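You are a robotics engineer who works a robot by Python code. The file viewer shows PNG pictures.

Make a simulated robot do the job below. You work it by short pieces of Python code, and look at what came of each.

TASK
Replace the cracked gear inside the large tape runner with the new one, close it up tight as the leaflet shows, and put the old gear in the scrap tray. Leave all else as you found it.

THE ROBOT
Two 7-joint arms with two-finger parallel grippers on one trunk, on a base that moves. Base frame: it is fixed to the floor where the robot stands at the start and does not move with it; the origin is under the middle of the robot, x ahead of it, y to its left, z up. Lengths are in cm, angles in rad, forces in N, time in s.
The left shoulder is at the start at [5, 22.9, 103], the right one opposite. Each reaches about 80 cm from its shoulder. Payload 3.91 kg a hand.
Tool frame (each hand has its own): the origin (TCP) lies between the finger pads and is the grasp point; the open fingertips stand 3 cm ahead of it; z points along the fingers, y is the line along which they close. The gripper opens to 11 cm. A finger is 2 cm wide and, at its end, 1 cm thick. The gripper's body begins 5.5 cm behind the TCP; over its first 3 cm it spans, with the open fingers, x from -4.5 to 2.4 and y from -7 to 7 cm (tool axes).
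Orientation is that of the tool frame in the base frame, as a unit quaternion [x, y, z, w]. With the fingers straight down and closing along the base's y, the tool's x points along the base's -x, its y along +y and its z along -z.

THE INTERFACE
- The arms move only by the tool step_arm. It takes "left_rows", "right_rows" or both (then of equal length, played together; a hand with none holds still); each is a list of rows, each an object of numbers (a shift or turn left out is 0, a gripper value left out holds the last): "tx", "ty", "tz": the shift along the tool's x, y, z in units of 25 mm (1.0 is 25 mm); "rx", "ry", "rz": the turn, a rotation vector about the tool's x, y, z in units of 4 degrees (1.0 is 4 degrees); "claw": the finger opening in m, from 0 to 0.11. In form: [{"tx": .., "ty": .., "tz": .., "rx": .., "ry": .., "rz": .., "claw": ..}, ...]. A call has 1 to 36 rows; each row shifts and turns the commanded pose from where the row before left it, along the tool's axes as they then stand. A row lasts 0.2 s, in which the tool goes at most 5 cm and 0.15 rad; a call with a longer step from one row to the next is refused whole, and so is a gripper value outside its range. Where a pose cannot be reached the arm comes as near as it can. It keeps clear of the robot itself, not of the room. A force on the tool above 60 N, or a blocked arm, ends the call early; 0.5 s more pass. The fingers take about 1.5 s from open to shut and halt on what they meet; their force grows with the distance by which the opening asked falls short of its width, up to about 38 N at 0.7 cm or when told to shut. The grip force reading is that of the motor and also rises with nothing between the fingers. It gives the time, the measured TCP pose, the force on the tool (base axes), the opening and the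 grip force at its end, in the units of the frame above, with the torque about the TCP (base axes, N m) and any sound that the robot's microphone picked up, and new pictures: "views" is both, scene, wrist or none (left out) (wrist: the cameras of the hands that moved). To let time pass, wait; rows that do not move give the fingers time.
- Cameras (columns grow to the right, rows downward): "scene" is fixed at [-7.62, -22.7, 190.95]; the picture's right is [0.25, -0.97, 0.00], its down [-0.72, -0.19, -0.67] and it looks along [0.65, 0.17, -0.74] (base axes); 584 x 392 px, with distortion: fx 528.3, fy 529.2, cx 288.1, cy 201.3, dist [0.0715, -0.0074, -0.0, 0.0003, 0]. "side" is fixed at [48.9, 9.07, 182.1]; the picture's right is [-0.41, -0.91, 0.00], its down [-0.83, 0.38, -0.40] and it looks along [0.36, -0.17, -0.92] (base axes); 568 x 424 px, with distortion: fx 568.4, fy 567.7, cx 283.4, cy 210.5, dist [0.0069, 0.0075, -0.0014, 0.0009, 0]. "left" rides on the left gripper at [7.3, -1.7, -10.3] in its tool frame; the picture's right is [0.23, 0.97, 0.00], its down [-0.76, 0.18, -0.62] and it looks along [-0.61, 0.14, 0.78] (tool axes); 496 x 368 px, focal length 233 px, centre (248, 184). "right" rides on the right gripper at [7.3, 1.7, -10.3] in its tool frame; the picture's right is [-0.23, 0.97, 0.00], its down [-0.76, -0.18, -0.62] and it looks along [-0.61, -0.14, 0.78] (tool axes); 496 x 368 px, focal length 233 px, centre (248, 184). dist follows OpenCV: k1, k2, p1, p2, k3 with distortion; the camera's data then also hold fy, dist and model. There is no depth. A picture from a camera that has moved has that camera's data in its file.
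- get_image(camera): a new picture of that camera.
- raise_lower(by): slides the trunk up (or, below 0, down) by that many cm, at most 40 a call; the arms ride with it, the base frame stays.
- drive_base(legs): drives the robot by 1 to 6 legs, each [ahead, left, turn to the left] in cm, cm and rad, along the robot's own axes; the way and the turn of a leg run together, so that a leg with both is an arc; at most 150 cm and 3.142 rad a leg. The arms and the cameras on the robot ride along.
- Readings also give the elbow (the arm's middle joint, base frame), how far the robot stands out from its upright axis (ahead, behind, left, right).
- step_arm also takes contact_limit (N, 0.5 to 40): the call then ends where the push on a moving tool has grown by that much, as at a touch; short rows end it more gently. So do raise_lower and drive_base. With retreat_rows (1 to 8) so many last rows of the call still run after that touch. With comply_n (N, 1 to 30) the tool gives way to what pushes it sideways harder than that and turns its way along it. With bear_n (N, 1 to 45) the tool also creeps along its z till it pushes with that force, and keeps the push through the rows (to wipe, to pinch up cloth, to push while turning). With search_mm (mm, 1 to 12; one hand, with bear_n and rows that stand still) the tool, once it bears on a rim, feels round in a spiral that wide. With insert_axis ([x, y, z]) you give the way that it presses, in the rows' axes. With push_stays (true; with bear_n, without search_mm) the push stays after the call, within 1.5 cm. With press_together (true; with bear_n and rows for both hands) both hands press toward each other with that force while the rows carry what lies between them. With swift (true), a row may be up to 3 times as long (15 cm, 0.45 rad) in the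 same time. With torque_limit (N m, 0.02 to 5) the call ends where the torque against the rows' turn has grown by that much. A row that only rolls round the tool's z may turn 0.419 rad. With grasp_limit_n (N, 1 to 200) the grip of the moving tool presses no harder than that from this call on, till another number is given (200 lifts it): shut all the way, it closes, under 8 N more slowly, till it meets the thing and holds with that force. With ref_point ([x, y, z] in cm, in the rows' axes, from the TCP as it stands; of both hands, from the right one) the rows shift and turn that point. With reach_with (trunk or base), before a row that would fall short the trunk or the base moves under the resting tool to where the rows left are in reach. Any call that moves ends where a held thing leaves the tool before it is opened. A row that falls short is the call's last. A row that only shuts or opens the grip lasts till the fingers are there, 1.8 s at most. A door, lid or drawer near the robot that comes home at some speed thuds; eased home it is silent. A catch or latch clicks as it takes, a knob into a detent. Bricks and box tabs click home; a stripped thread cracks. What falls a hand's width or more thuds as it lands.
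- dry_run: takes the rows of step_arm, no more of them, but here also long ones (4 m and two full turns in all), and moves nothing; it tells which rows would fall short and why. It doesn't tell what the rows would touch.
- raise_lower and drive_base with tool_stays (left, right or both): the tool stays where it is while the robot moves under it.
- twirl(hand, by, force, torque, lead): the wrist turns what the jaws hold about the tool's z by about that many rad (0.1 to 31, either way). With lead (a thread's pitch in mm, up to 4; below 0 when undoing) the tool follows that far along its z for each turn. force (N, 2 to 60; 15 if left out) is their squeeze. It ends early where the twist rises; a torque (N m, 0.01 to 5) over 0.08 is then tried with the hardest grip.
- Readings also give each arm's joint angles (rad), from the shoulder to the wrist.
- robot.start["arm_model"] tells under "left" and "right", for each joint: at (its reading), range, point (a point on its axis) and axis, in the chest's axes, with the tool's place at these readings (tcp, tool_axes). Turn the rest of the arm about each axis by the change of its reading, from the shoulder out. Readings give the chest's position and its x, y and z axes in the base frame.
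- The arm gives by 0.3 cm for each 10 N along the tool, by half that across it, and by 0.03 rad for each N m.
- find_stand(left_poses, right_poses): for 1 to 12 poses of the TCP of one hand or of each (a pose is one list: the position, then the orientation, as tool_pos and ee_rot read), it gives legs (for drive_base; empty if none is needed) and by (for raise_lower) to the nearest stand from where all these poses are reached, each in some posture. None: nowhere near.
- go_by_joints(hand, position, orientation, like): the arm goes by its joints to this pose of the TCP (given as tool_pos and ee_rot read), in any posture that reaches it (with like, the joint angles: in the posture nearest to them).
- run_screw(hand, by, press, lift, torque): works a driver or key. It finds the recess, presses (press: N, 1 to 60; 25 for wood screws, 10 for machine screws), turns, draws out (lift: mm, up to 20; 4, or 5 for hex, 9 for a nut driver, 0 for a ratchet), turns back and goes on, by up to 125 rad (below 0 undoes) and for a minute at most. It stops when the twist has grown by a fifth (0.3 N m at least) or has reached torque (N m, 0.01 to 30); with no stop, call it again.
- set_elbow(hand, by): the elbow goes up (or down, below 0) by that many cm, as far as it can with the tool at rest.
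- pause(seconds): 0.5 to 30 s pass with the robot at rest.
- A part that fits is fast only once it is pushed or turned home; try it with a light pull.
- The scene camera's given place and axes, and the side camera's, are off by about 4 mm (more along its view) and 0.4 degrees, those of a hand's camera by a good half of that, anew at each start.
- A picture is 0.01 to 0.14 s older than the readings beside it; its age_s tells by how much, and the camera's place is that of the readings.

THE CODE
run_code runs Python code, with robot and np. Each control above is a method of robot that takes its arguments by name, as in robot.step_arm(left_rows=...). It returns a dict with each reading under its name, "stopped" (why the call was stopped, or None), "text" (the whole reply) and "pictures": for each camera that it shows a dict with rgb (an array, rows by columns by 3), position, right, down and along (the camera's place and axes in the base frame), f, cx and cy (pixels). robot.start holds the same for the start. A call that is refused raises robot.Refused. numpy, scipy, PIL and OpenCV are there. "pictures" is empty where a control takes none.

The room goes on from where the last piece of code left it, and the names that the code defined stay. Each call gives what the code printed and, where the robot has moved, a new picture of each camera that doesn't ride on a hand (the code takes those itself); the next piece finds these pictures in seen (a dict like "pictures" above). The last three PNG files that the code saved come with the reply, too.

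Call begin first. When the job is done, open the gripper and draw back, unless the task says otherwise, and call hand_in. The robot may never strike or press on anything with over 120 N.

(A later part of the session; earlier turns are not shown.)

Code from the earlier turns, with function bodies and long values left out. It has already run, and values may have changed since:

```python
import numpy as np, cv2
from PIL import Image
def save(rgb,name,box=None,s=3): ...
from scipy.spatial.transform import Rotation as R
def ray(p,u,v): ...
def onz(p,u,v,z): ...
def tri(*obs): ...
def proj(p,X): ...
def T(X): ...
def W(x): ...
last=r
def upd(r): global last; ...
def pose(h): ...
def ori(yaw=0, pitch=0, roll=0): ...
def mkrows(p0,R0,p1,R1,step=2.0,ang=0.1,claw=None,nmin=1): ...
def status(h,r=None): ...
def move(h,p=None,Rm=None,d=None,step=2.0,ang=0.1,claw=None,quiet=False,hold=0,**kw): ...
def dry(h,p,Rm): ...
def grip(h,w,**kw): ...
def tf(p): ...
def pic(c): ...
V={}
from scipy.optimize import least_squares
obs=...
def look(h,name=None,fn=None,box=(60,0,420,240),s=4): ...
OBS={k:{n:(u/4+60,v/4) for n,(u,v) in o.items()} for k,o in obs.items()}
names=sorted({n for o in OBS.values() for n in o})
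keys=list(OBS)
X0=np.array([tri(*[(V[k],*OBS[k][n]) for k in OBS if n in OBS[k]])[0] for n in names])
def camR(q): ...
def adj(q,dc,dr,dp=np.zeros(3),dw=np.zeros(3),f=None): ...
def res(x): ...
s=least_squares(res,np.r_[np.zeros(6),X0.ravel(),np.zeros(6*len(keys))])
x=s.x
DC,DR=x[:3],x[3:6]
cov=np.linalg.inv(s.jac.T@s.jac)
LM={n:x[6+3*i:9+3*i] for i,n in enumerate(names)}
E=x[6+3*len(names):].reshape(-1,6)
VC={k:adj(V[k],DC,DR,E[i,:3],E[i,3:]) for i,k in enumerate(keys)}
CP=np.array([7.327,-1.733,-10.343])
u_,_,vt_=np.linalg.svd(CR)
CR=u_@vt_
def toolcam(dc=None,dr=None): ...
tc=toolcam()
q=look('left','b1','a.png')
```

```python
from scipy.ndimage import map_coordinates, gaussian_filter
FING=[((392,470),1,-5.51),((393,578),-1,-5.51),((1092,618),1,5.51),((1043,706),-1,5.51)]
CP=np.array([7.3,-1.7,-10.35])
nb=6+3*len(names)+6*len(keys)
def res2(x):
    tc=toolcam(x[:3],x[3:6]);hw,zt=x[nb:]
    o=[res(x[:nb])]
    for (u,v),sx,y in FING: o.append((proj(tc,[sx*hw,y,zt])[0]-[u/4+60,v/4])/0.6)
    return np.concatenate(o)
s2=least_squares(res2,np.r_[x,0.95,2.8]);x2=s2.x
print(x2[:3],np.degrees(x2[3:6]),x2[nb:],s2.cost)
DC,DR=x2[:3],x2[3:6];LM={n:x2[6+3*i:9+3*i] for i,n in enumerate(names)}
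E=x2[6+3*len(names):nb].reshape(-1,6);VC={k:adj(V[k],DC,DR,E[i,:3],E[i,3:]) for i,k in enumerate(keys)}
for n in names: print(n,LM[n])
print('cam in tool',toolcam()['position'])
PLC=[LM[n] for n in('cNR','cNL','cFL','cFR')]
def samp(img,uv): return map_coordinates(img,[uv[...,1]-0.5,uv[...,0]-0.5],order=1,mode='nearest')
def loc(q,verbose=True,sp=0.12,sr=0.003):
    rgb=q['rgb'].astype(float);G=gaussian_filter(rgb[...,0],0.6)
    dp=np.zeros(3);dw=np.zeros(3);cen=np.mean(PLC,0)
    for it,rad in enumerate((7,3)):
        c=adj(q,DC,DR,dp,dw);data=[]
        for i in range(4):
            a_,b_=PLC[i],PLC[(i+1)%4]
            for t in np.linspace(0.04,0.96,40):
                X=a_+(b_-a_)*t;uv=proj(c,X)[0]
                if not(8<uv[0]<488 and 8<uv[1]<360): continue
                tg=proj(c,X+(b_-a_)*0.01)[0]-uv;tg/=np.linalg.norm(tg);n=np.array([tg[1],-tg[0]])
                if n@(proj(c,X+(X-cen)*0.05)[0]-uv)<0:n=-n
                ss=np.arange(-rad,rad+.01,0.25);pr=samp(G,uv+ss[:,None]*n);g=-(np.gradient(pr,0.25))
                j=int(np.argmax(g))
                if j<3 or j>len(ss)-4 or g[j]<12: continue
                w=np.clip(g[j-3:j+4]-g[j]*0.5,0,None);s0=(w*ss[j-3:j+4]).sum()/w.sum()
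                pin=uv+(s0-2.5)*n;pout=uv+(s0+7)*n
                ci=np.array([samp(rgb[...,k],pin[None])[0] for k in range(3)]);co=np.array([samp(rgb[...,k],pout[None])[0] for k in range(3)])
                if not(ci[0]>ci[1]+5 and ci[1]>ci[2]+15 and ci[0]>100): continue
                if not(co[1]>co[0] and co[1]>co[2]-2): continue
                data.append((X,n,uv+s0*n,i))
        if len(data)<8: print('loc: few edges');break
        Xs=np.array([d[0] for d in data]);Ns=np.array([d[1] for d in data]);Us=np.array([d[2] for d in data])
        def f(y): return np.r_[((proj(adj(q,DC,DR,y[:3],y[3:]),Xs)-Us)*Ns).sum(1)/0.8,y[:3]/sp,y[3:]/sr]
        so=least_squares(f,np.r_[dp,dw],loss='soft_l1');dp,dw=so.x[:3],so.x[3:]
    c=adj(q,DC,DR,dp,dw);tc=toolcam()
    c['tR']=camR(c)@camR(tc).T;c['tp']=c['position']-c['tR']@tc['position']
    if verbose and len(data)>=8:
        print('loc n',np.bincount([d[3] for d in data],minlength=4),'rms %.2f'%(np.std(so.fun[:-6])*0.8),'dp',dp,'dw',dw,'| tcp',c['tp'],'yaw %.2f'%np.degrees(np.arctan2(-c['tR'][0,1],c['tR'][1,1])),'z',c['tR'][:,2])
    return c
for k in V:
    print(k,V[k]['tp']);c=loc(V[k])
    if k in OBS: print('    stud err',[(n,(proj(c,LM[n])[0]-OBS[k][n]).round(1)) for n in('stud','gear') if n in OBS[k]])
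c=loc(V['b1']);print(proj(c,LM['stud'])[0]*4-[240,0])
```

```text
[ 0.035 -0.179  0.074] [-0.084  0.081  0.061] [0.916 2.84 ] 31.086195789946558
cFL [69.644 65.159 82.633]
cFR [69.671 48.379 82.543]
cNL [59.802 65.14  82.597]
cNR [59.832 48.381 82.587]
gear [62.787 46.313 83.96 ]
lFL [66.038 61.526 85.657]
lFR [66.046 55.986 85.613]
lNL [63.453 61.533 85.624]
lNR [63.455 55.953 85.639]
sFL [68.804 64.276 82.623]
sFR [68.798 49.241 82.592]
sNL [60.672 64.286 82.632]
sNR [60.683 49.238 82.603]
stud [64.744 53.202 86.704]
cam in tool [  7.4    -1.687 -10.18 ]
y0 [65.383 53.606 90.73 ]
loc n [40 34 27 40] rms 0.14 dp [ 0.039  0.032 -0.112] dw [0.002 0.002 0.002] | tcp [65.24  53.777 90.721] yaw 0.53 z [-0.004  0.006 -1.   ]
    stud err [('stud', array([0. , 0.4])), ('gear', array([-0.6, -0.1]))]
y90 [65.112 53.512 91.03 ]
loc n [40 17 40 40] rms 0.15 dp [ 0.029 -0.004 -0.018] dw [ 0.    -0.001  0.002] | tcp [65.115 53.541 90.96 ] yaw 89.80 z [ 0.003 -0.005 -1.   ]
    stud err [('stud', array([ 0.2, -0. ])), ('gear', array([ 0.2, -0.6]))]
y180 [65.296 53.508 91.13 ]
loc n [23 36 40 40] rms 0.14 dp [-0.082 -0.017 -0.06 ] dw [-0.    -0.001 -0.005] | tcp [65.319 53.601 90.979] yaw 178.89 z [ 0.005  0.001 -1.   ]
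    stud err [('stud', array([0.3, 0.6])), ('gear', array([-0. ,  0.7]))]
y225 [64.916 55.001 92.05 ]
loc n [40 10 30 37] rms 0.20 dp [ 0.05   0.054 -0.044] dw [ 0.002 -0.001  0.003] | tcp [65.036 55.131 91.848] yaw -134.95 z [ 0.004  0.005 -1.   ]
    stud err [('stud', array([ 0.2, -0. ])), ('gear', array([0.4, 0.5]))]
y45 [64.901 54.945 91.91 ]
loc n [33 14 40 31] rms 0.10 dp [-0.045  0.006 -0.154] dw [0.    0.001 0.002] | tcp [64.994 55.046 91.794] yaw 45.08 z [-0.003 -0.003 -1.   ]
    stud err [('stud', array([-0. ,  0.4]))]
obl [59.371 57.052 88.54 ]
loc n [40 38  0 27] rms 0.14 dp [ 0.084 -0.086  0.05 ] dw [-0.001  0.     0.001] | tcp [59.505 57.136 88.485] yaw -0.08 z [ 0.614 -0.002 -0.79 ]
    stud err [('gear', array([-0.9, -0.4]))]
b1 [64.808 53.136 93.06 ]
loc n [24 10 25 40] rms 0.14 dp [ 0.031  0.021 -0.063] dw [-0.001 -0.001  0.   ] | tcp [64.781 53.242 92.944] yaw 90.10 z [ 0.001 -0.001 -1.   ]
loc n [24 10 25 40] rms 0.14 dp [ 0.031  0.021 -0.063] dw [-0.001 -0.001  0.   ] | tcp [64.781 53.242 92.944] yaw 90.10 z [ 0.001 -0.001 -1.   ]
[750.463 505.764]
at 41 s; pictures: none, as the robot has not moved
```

```python
def ortho(c,z,a0,a1,b0,b1,s=60,fn=None,grid=True):
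    # top view: picture up = +a, picture left = +b
    aa=a1-(np.arange(int((a1-a0)*s))+.5)/s;bb=b1-(np.arange(int((b1-b0)*s))+.5)/s
    AA,BB=np.meshgrid(aa,bb,indexing='ij');X=np.stack([AA.ravel(),BB.ravel(),np.full(AA.size,z)],1)
    uv=proj(c,X).reshape(AA.shape+(2,)).astype(np.float32)-0.5
    im=cv2.remap(np.ascontiguousarray(c['rgb']).astype(np.uint8),uv[...,0],uv[...,1],cv2.INTER_CUBIC)
    if grid:
        for a in range(int(np.ceil(a0)),int(a1)+1):
            y=int((a1-a)*s);cv2.putText(im,str(a),(2,y),0,0.45,(255,255,0),1)
            for b in range(int(np.ceil(b0)),int(b1)+1):
                xx=int((b1-b)*s);cv2.drawMarker(im,(xx,y),(255,0,0),cv2.MARKER_CROSS,5,1)
        for b in range(int(np.ceil(b0)),int(b1)+1): cv2.putText(im,str(b),(int((b1-b)*s),12),0,0.45,(255,255,0),1)
    if fn: Image.fromarray(im).save(fn)
    return im
def circ(c0,r,z=None,n=60):
    t=np.linspace(0,2*np.pi,n);z=c0[2] if z is None else z
    return np.stack([c0[0]+r*np.cos(t),c0[1]+r*np.sin(t),np.full(n,z)],1)
def overlay(c,curves,fn=None,box=(60,0,420,240),s=4):
    im=np.array(Image.fromarray(c['rgb'].astype(np.uint8)).crop(box).resize((int((box[2]-box[0])*s),int((box[3]-box[1])*s)),Image.LANCZOS))
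    cols=[(255,0,0),(0,255,0),(255,255,0),(255,0,255),(0,255,255)]
    for i,cu in enumerate(curves):
        uv=(proj(c,cu)-box[:2])*s
        for p_ in uv: cv2.circle(im,(int(p_[0]),int(p_[1])),1,cols[i%5],-1)
    if fn: Image.fromarray(im).save(fn)
    return im
ortho(loc(V['y225']),85.63,60,70,49,65,70,'a.png')
S=LM['stud']
overlay(VC['obl'],[circ(S,1.2,86.7),circ(S,1.2,85.65),circ(S,1.5,83.6),circ(LM['gear'],0.7),circ(LM['gear'],1.5,82.2),circ([64.74,59.8,0],2.7,83.6)],'b.png',(60,30,340,190),5)
move('left',[70,41,92],ori(90,0),claw=0.0)
move('left',[70,41,86.2],ori(90,0))
move('left',[70,41,84.2],ori(90,0),step=0.1,contact_limit=3)
look('left','touch','c.png')
status('left')
```

```text
loc n [40 10 30 37] rms 0.20 dp [ 0.05   0.054 -0.044] dw [ 0.002 -0.001  0.003] | tcp [65.036 55.131 91.848] yaw -134.95 z [ 0.004  0.005 -1.   ]
left t 42.8 p [70.11 41.03 92.1 ] yaw 90.0 zax [-0.001 -0.002 -1.   ] F [-1.4  1.  -0.2] Tq [-0.02 -0.01 -0.01] w 0.0 g 29.4 elb [ 45.  59. 109.] stop: None
   >> left joints allow a turn about the tool's z of: [2.094, -4.014]
left t 43.8 p [69.85 41.02 86.13] yaw 90.0 zax [ 0.  0. -1.] F [0.1 0.1 0.1] Tq [0.03 0.03 0.  ] w 0.0 g 29.3 elb [ 46.  59. 107.] stop: None
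   >> left joints allow a turn about the tool's z of: [2.094, -3.84]
left t 47.1 p [69.7  41.06 85.04] yaw 90.0 zax [ 0.  0. -1.] F [0.5 0.2 0.2] Tq [ 0.01  0.01 -0.01] w 0.0 g 29.6 elb [ 46.  59. 106.] stop: stopped in row 14 (left hand): the force on the tool changed by as much as was asked; the commanded pose now lies on the row's line, as far along as the tool got
   >> left joints allow a turn about the tool's z of: [2.094, -3.84]
   >> stopped in row 14 (left hand): the force on the tool changed by as much as was asked; the commanded pose now lies on the row's line, as far along as the tool got
left t 47.7 p [69.7  41.06 85.04] yaw 90.0 zax [ 0.002 -0.001 -1.   ] F [-0.3  0.3  0.5] Tq [-0.02 -0.02  0.01] w 0.0 g 29.5 elb [ 46.  59. 106.] stop: None
at 48 s; pictures: scene, side, a.png, b.png, c.png
```

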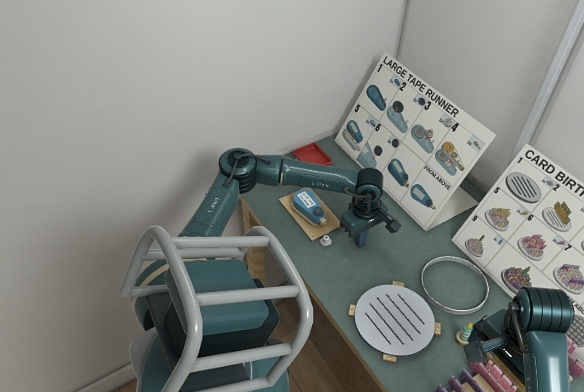

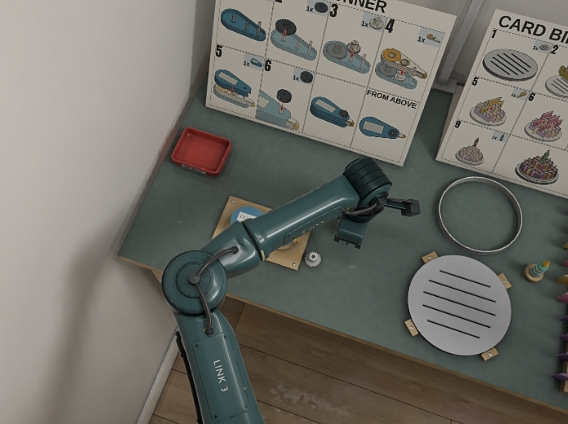

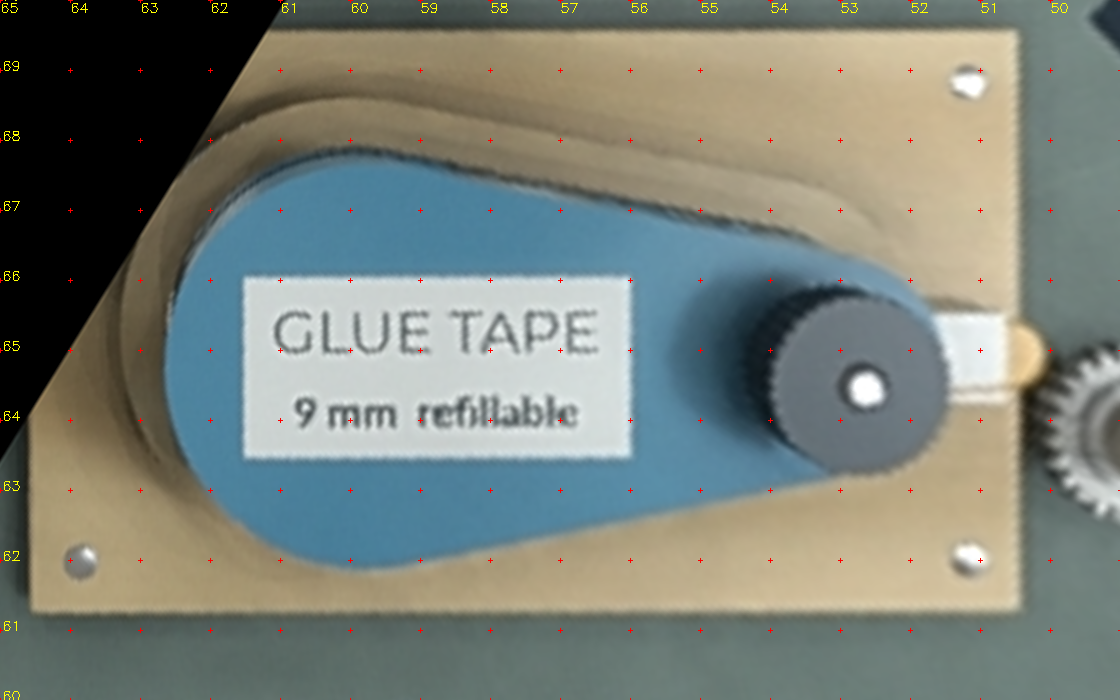

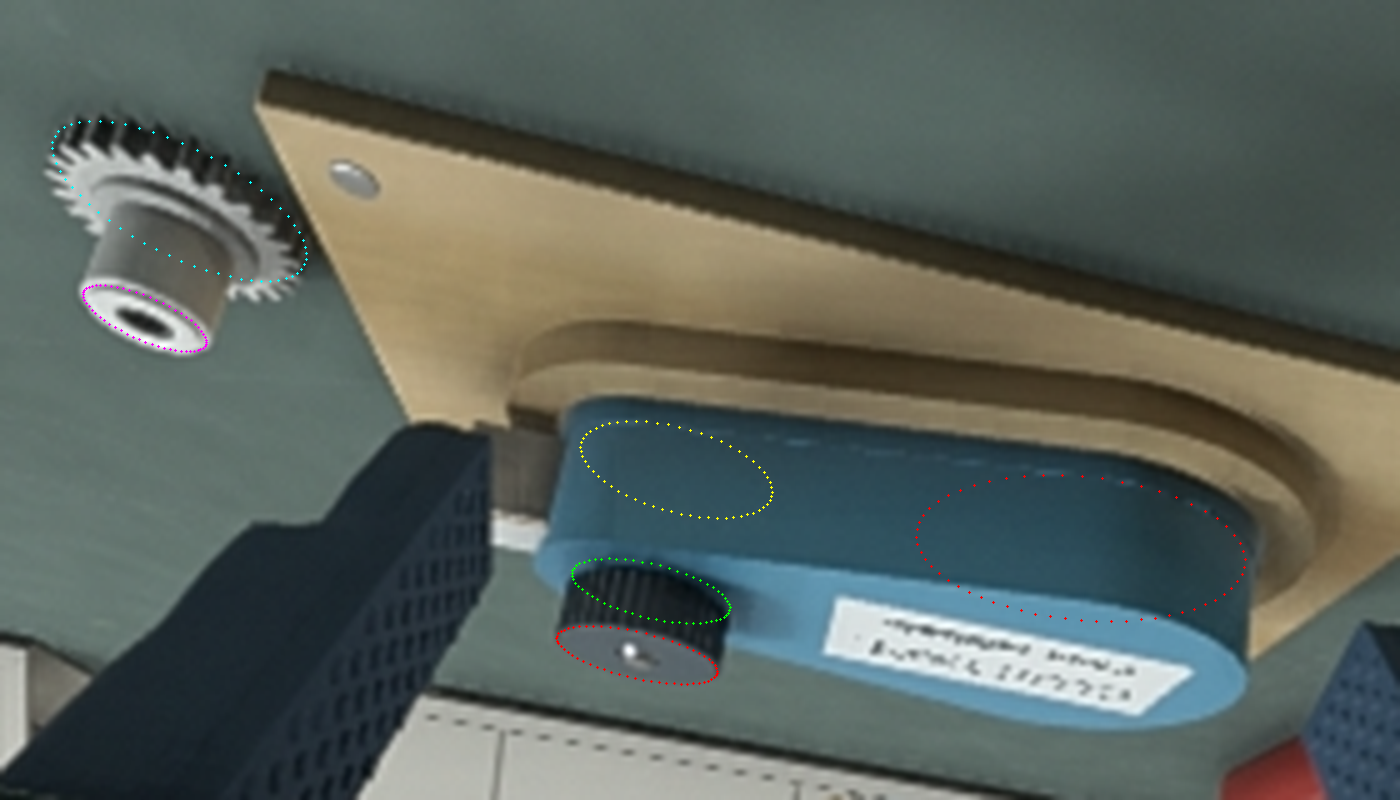

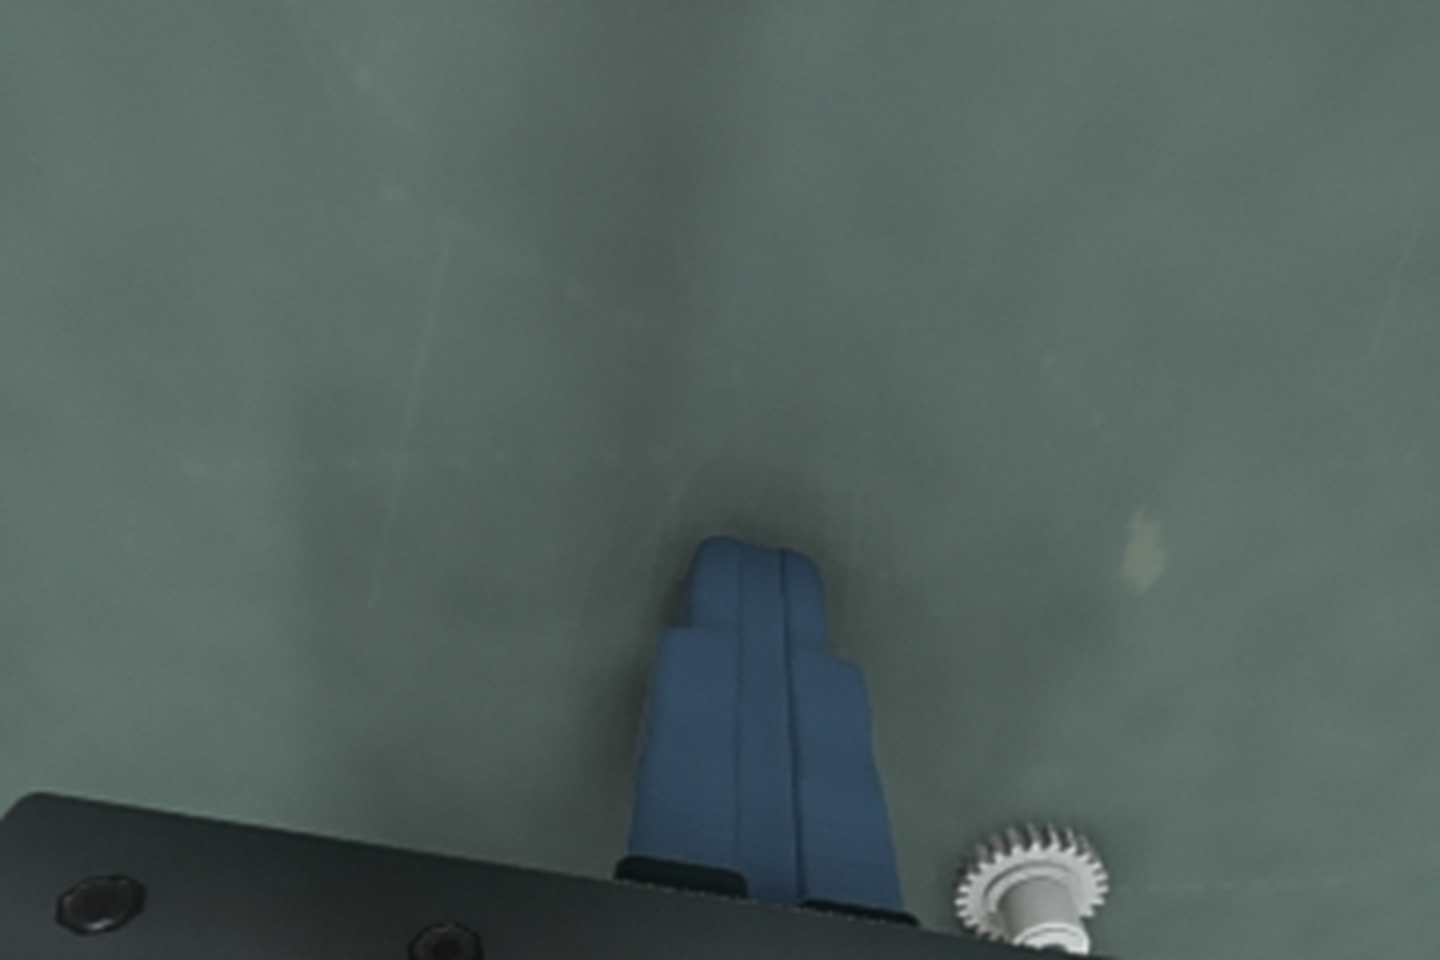

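```python
TIP=2.84;ZT=82.2
def servo(p,Rm,tol=0.04,n=4,h='left',name=None,zfree=False):
    p=np.array(p,float)
    for i in range(n+1):
        q=look(h);c=loc(q)
        e=p-c['tp']
        if zfree: e[2]=0
        ang=np.linalg.norm(R.from_matrix(c['tR'].T@Rm).as_rotvec())
        if (np.abs(e[:2]).max()<tol and abs(e[2])<2*tol and ang<0.006) or i==n: break
        upd(robot.step_arm(**{h+'_rows':mkrows(c['tp'],c['tR'],c['tp']+e,Rm,0.5,0.05)}))
    if name: V[name]=q;VC[name]=c
    return c
move('left',[70,41,92],ori(90,0),claw=0.036,quiet=True)
move('left',[64.74,53.2,91],ori(90,0),quiet=True)
c=servo([64.74,53.2,91],ori(90,0))
move('left',d=[0,0,-2.35],step=0.4,contact_limit=4)
c=servo([64.74,53.2,88.62],ori(90,0),name='nut0')
status('left')
overlay(c,[circ(S,1.2,86.7)],'a.png')
```

```text
loc n [21  7 24 40] rms 0.18 dp [-0.037  0.064 -0.008] dw [0.    0.    0.002] | tcp [64.722 53.105 90.827] yaw 90.10 z [-0.002  0.    -1.   ]
loc n [20  7 25 40] rms 0.16 dp [ 0.     0.089 -0.116] dw [-0.001 -0.     0.001] | tcp [64.697 53.232 91.036] yaw 90.07 z [-0.002  0.001 -1.   ]
loc n [19  7 23 40] rms 0.15 dp [ 0.055  0.129 -0.039] dw [ 0.    -0.001  0.002] | tcp [64.786 53.25  90.95 ] yaw 90.05 z [ 0.008 -0.004 -1.   ]
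loc n [19  7 23 40] rms 0.17 dp [-0.057  0.071 -0.094] dw [-0.001  0.     0.003] | tcp [64.818 53.233 91.066] yaw 90.10 z [-0.     0.001 -1.   ]
loc n [20  7 24 40] rms 0.16 dp [ 0.     0.084 -0.105] dw [-0.001 -0.     0.002] | tcp [64.668 53.192 90.964] yaw 89.57 z [ 0.001  0.002 -1.   ]
left t 57.0 p [64.55 53.09 88.68] yaw 89.6 zax [-0.001  0.003 -1.   ] F [-0.2 -0.1 -0.6] Tq [0.02 0.01 0.  ] w 3.59 g 0.1 elb [ 37.  66. 106.] stop: None
   >> left joints allow a turn about the tool's z of: [1.92, -4.014]
loc n [17  0 26 40] rms 0.22 dp [-0.055 -0.016 -0.027] dw [-0.     0.     0.001] | tcp [64.607 53.21  88.662] yaw 89.61 z [-0.002  0.001 -1.   ]
loc n [18  0 25 40] rms 0.18 dp [-0.074  0.031 -0.058] dw [-0.     0.001  0.   ] | tcp [64.774 53.213 88.576] yaw 90.08 z [-0.     0.002 -1.   ]
left t 58.5 p [64.63 53.25 88.67] yaw 90.0 zax [ 0.001  0.002 -1.   ] F [-0.8 -0.1 -0.9] Tq [ 0.03 -0.   -0.02] w 3.59 g 0.2 elb [ 38.  66. 106.] stop: None
at 58 s; pictures: scene, side, a.png
```

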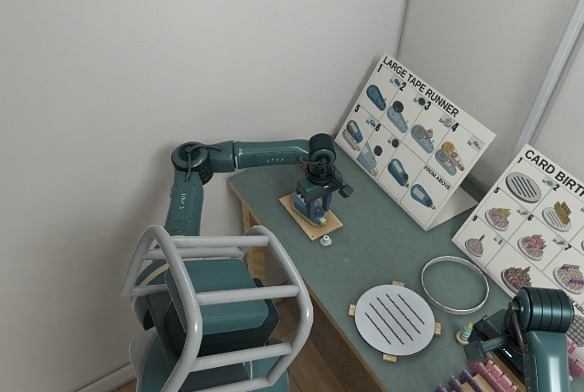

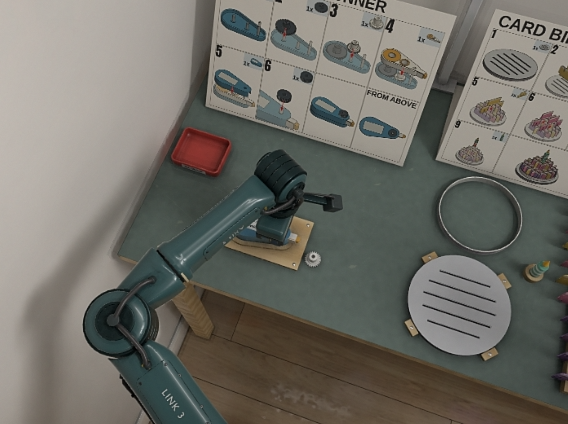

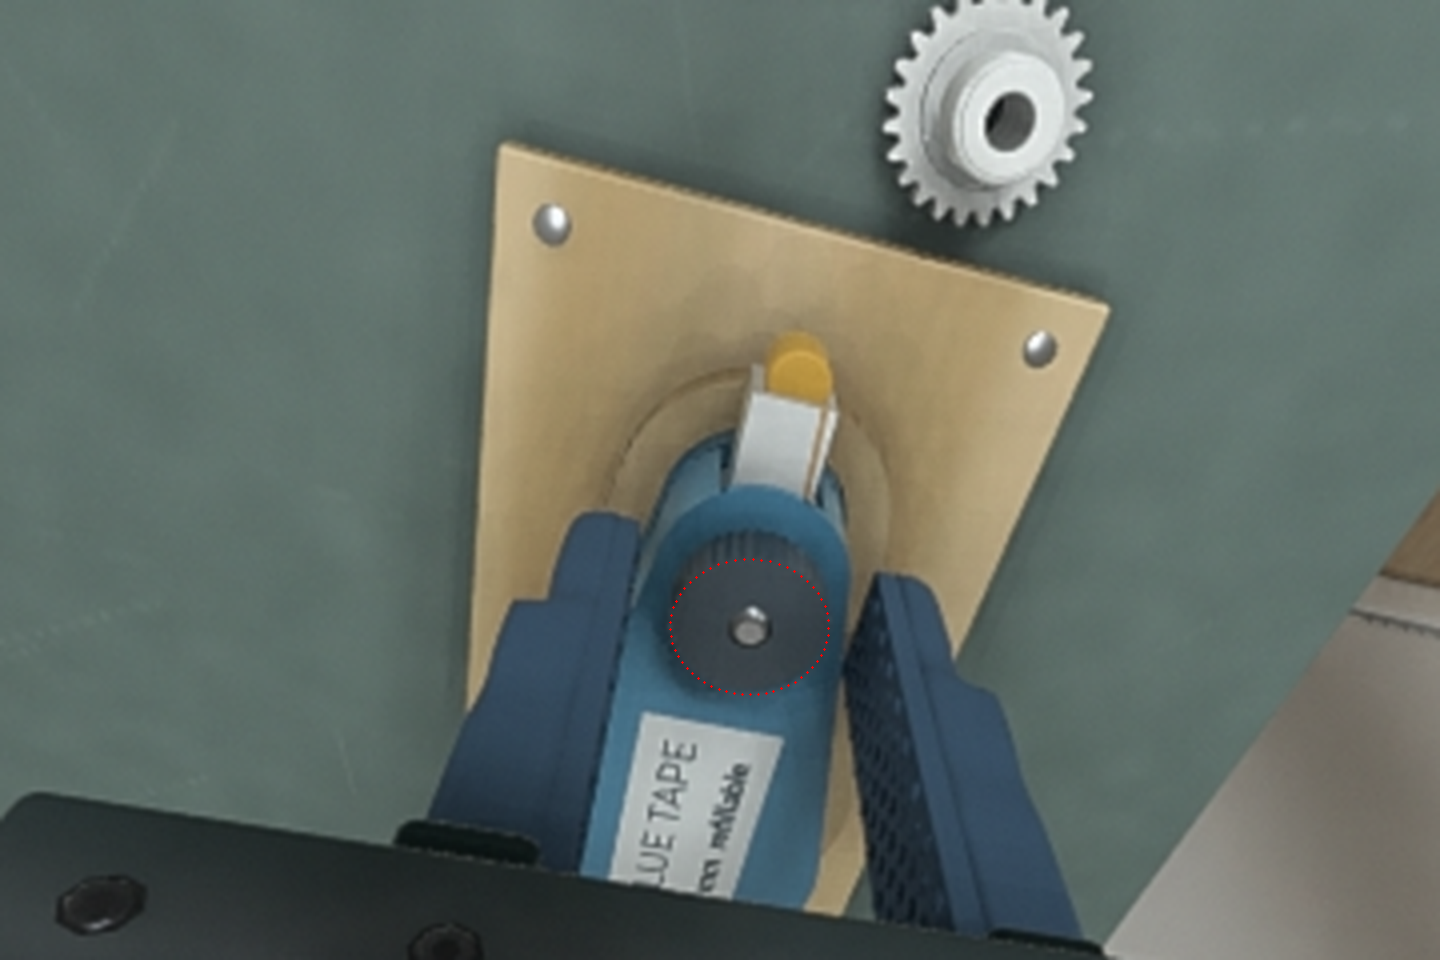

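```python
grip('left',0.0,grasp_limit_n=25)
def brief(h='left'):
    p,Rm=pose(h);r=last
    print('p',p.round(2),'yaw %.1f'%np.degrees(np.arctan2(-Rm[0,1],Rm[1,1])),'F',T(r.get(h+'_mean force',r[h+'_force'])).round(1),'Tq',T(r[h+'_torque']).round(2),'w',r[h+'_width'],'g',r[h+'_grasp_force'],r['stopped'] or '',[l for l in r['text'].split('\n') if 'sound' in l or 'hear' in l or 'click' in l] or '')
for i in range(8):
    upd(robot.step_arm(left_rows=[{'rz':-0.5},{'tx':0},{'tx':0},{'tx':0}],torque_limit=0.6));brief()
q=look('left',None,'a.png')
```

```text
left t 59.4 p [64.64 53.24 88.67] yaw 90.0 zax [ 0.001  0.002 -1.   ] F [-0.3  0.7 -0.5] Tq [0.04 0.01 0.  ] w 2.43 g 21.7 elb [ 38.  66. 106.] stop: None
   >> left joints allow a turn about the tool's z of: [1.92, -4.014]
p [64.66 53.25 88.67] yaw 92.1 F [0.8 0.6 0.2] Tq [ 0.02 -0.04 -0.1 ] w 2.43 g 21.9  
p [64.66 53.25 88.67] yaw 93.8 F [ 0.4 -0.1 -0. ] Tq [ 0.04 -0.01 -0.06] w 2.43 g 21.1  
p [64.64 53.25 88.69] yaw 95.9 F [ 2.  -1.   0.2] Tq [-0.   -0.1  -0.09] w 2.43 g 22.2  
p [64.64 53.25 88.69] yaw 97.7 F [ 0.8 -0.3 -0. ] Tq [-0.01 -0.04 -0.08] w 2.43 g 21.6  
p [64.6  53.17 88.67] yaw 99.9 F [ 1.7 -0.5  0.2] Tq [-0.   -0.01 -0.06] w 2.43 g 21.6  
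p [64.64 53.18 88.67] yaw 101.8 F [1.3 0.2 0.2] Tq [ 0.06 -0.05 -0.09] w 2.43 g 21.8  
p [64.62 53.19 88.68] yaw 104.0 F [ 2.  -0.7  0.3] Tq [-0.03 -0.04 -0.08] w 2.43 g 21.5  
p [64.65 53.19 88.67] yaw 105.9 F [ 1.4 -0.2  0.6] Tq [-0.01 -0.02 -0.09] w 2.43 g 21.5
at 68 s; pictures: scene, side, a.png
```

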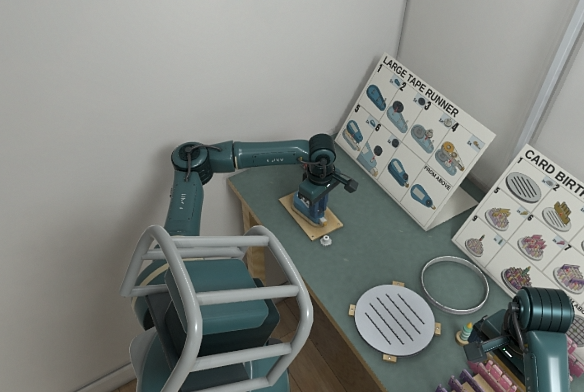

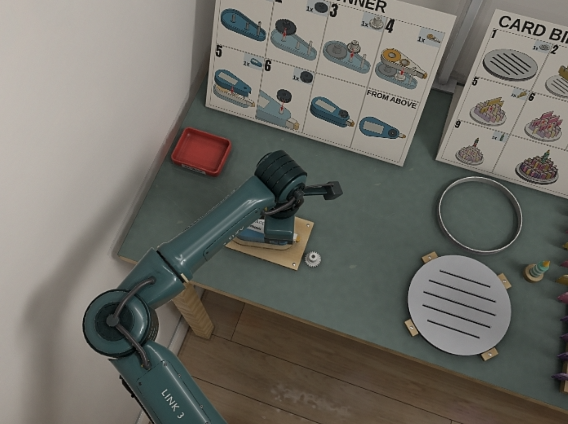

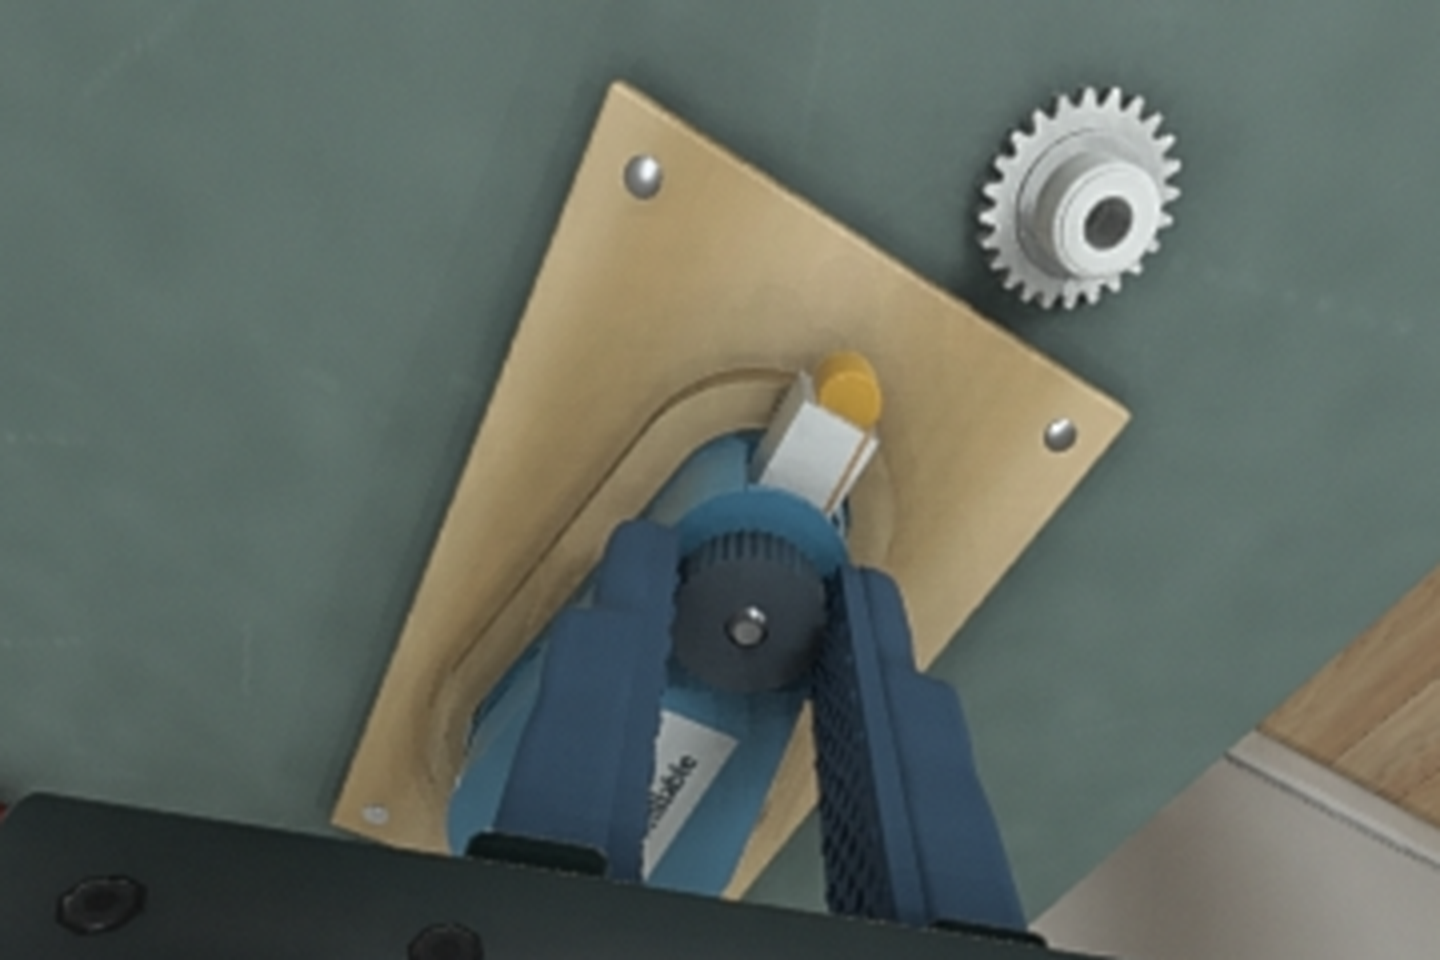

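```python
for i in range(9):
    upd(robot.step_arm(left_rows=[{'rz':-1.5}]*3+[{'tx':0}]*3,torque_limit=0.5));brief()
q=look('left',None,'a.png');c=loc(q)
```

```text
p [64.64 53.08 88.74] yaw 124.2 F [-0.1  0.1  0. ] Tq [-0.03  0.14 -0.02] w 2.43 g 21.6  
p [64.61 53.07 88.74] yaw 142.2 F [-0.7  0.5  0.1] Tq [-0.07  0.   -0.06] w 2.43 g 21.7  
p [64.64 53.06 88.76] yaw 160.1 F [-1.1  0.6 -0. ] Tq [ 0.04  0.01 -0.02] w 2.43 g 21.7  
p [64.78 53.04 88.76] yaw 178.2 F [-0.9  0.1  0.3] Tq [-0.02  0.04  0.01] w 2.43 g 21.6  
p [64.77 53.23 88.75] yaw -164.0 F [-0.1  0.4  0. ] Tq [-0.01 -0.02 -0.03] w 2.43 g 21.9  
p [64.78 53.26 88.76] yaw -145.8 F [-1.1 -0.6 -0.2] Tq [-0.1   0.09 -0.03] w 2.43 g 21.7  
p [64.8  53.26 88.78] yaw -128.0 F [-0.2 -0.1  0.1] Tq [-0.02 -0.03 -0.02] w 2.43 g 21.4  
p [64.76 53.24 88.76] yaw -110.2 F [ 0.4 -0.1  0.2] Tq [-0.02  0.02  0.  ] w 2.43 g 21.9  
p [64.77 53.24 88.76] yaw -92.0 F [0.5 0.1 0.4] Tq [ 0.01 -0.    0.03] w 2.43 g 21.5  
loc n [27  0 29 11] rms 0.15 dp [0.014 0.116 0.   ] dw [0.002 0.    0.001] | tcp [64.748 53.258 88.634] yaw -91.99 z [ 0.001 -0.    -1.   ]
at 80 s; pictures: scene, side, a.png
```

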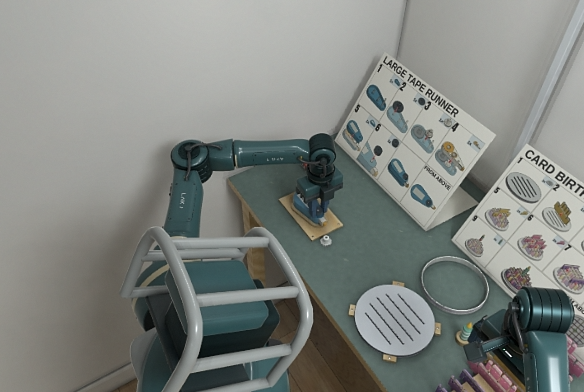

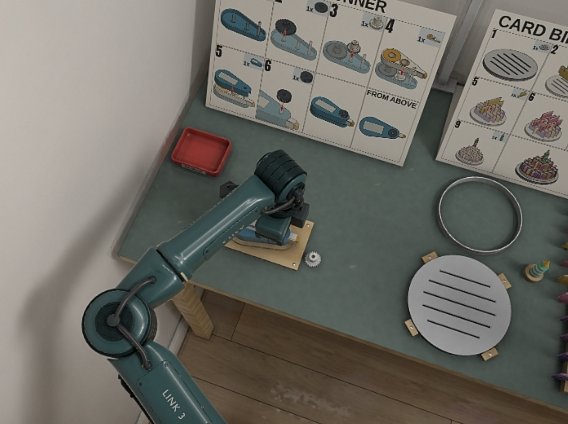

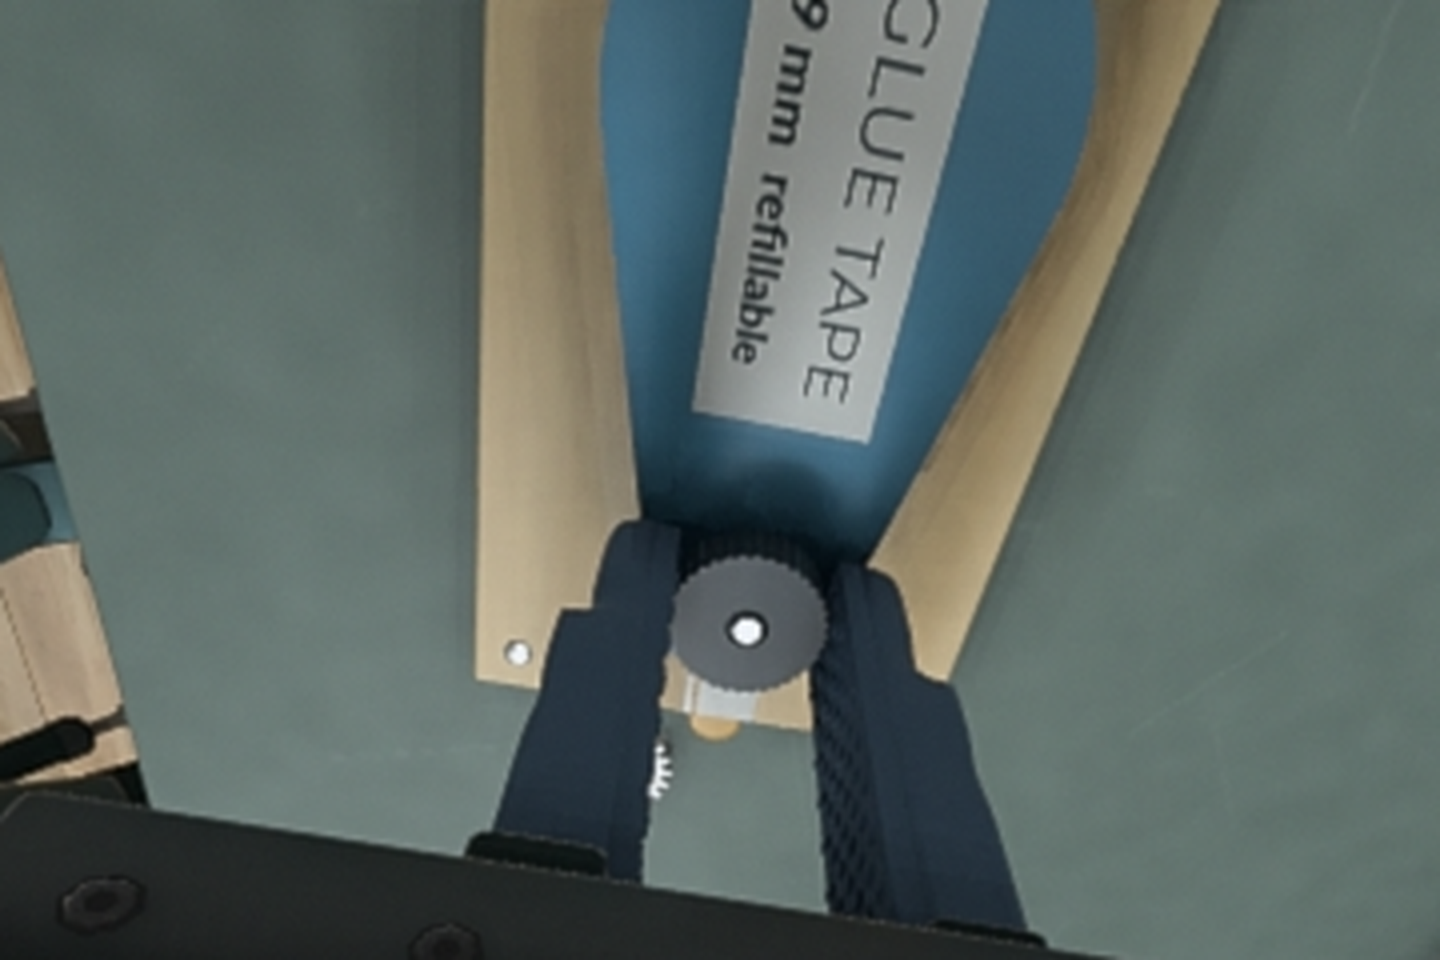

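```python
turned=np.radians(178)
grip('left',0.033)
upd(robot.step_arm(left_rows=[{'rz':178/4/9}]*9));brief()
r=upd(robot.twirl(hand='left',by=-12.57,force=12,lead=-1.0));status('left')
q=look('left',None,'a.png');c=loc(q)
overlay(c,[circ(S,1.2,86.7),circ(S,1.2,87.0)],'a.png',(180,100,320,200),9);
```

```text
left t 81.0 p [64.77 53.24 88.76] yaw -92.1 zax [ 0.001 -0.003 -1.   ] F [0.2 0.2 0.5] Tq [0.01 0.02 0.01] w 3.31 g 0.1 elb [ 37.  66. 107.] stop: None
   >> left joints allow a turn about the tool's z of: [5.061, -0.873]
p [64.74 53.08 88.79] yaw 90.1 F [ 0.5 -0.6 -0.2] Tq [-0.01  0.    0.01] w 3.31 g 0.0  
left t 133.6 p [64.74 53.18 89.3 ] yaw -89.1 zax [-0.014  0.002 -1.   ] F [-0.4 -0.1  0.1] Tq [ 0.01 -0.04  0.01] w 3.85 g 0.0 elb [ 38.  65. 100.] stop: None
   >> fingers rolled: -12.566
   >> strokes: 5
loc n [27  0 26 17] rms 0.13 dp [-0.013  0.231 -0.07 ] dw [0.002 0.    0.001] | tcp [64.841 53.261 89.252] yaw -89.08 z [-0.014  0.003 -1.   ]
at 134 s; pictures: scene, side, a.png
```

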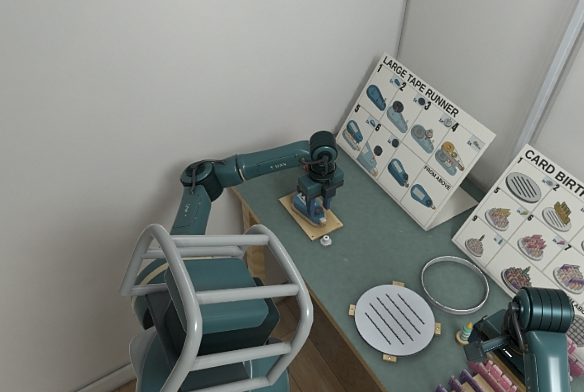

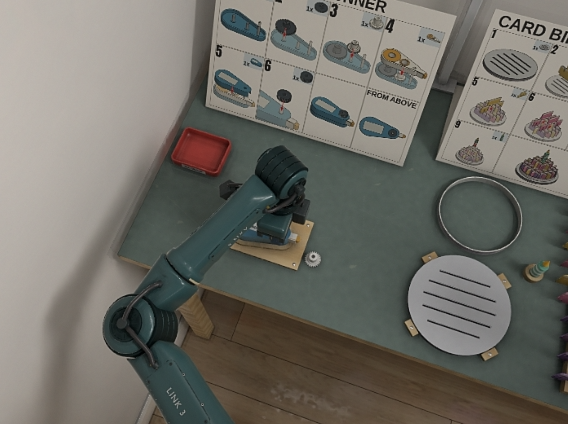

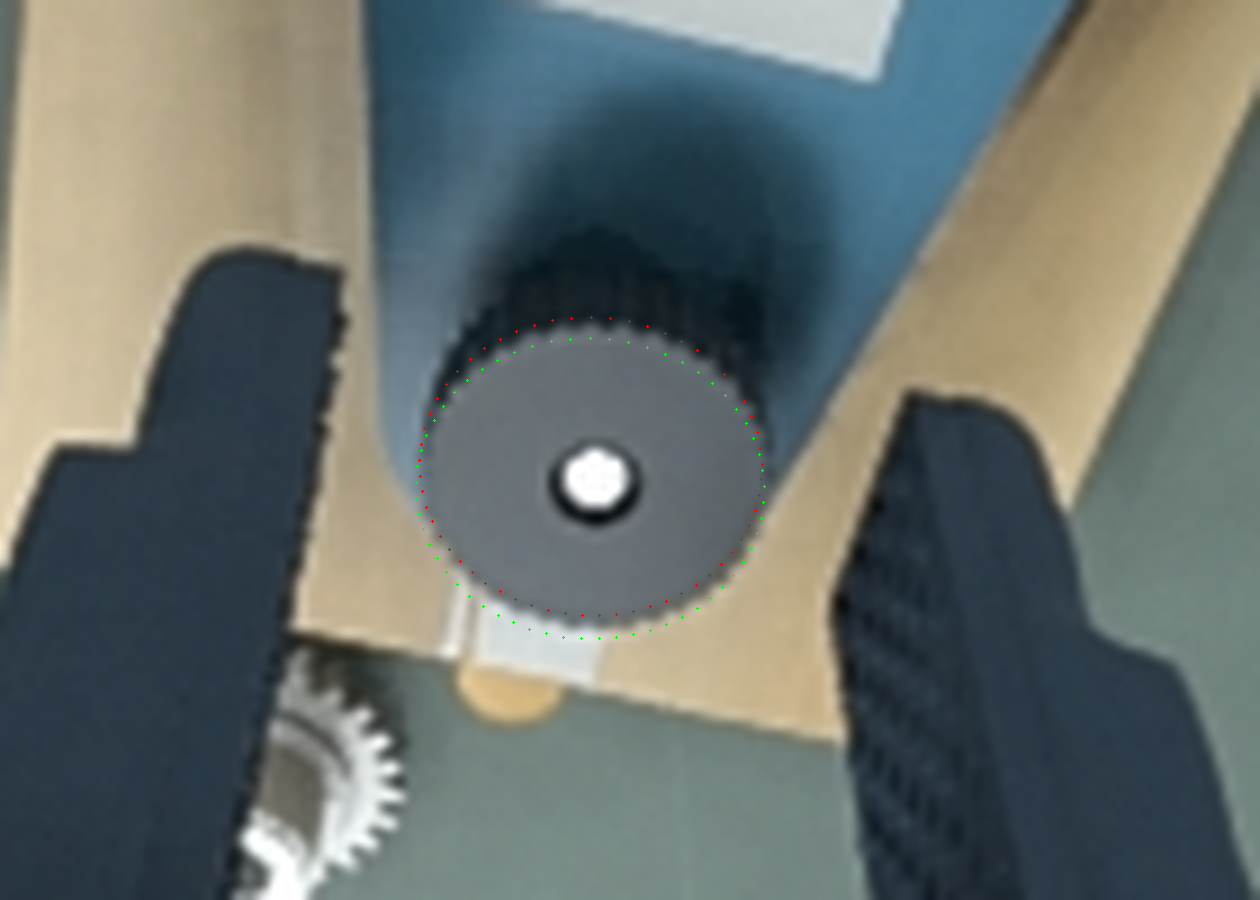

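```python
turned+=12.57
def roll(deg,dz=0,h='left',per=8.4,**kw):
    # deg>0: counter-clockwise from above; dz>0: up
    n=int(np.ceil(abs(deg)/per));assert n<=36
    rows=[{'rz':-deg/4/n,'tz':-dz/2.5/n} for i in range(n)]
    return upd(robot.step_arm(**{h+'_rows':rows},**kw))
def yawnow(h='left'):
    Rm=pose(h)[1];y=np.degrees(np.arctan2(-Rm[0,1],Rm[1,1]));return y
upd(robot.set_elbow(hand='left',by=7));status('left')
roll(-180,per=20);status('left')
c=servo([64.74,53.2,88.85],ori(90,0),tol=0.05)
roll(-95,per=20);status('left')
grip('left',0.0,grasp_limit_n=12)
roll(290,dz=0.07);status('left');turned+=np.radians(290)
upd(robot.pause(seconds=0.6));brief()
upd(robot.step_arm(left_rows=[{'tz':-0.04},{'tz':-0.04}]+[{'tx':0}]*4));brief()
q=look('left');c=loc(q);overlay(c,[circ(S,1.2,86.7),circ(S,1.2,87.0)],'a.png',(180,100,320,200),9);
upd(robot.step_arm(left_rows=[{'tz':0.04},{'tz':0.04}]+[{'tx':0}]*4));brief()
```

```text
left t 135.7 p [64.89 53.04 89.32] yaw -89.0 zax [-0.012  0.003 -1.   ] F [-0.4 -0.6  0.1] Tq [-0.01 -0.04 -0.02] w 3.85 g 0.1 elb [ 38.  66. 106.] stop: None
left t 138.0 p [64.85 53.   89.3 ] yaw 91.0 zax [-0.013 -0.001 -1.   ] F [-0.5  0.4  0.2] Tq [-0.02  0.01  0.  ] w 3.85 g 0.0 elb [ 38.  66. 106.] stop: None
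   >> left joints allow a turn about the tool's z of: [1.92, -4.014]
loc n [21  0 23 40] rms 0.17 dp [-0.048 -0.065 -0.009] dw [-0.001  0.001  0.002] | tcp [64.875 53.144 89.138] yaw 91.18 z [-0.013  0.    -1.   ]
loc n [19  0 21 40] rms 0.16 dp [-0.102  0.01  -0.095] dw [-0.     0.001 -0.   ] | tcp [64.782 53.168 88.896] yaw 89.83 z [ 0.     0.001 -1.   ]
left t 141.1 p [64.77 53.15 89.04] yaw -5.4 zax [ 0.006  0.002 -1.   ] F [-0.9 -0.1 -0.5] Tq [-0.01 -0.02 -0.02] w 3.85 g 0.0 elb [ 37.  66. 106.] stop: None
   >> left joints allow a turn about the tool's z of: [0.175, -5.76]
left t 142.4 p [64.77 53.16 89.06] yaw -5.4 zax [ 0.004  0.001 -1.   ] F [ 0.7 -0.3  0.5] Tq [0.02 0.01 0.02] w 2.39 g 10.1 elb [ 38.  66. 106.] stop: None
   >> left joints allow a turn about the tool's z of: [0.175, -5.76]
left t 149.8 p [64.66 53.16 89.09] yaw -75.0 zax [ 0.006 -0.002 -1.   ] F [-0.1  0.6  2.2] Tq [-0.04  0.03  0.  ] w 2.39 g 10.2 elb [ 37.  66. 107.] stop: None
   >> left joints allow a turn about the tool's z of: [5.236, -0.698]
p [64.67 53.17 89.08] yaw -74.8 F [0.2 0.3 2.6] Tq [-0.01  0.04  0.02] w 2.39 g 9.8  
p [64.82 53.11 89.25] yaw -75.1 F [-0.1  0.2 -1. ] Tq [-0.04  0.02  0.  ] w 2.39 g 9.8  
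loc n [25  0 30 24] rms 0.13 dp [-0.104  0.053  0.024] dw [0.001 0.001 0.001] | tcp [64.76  53.301 89.085] yaw -75.01 z [ 0.001  0.002 -1.   ]
p [64.7  53.09 89.15] yaw -75.1 F [0.2 0.  2.1] Tq [-0.01  0.02  0.02] w 2.4 g 9.4
at 154 s; pictures: scene, side, a.png
```

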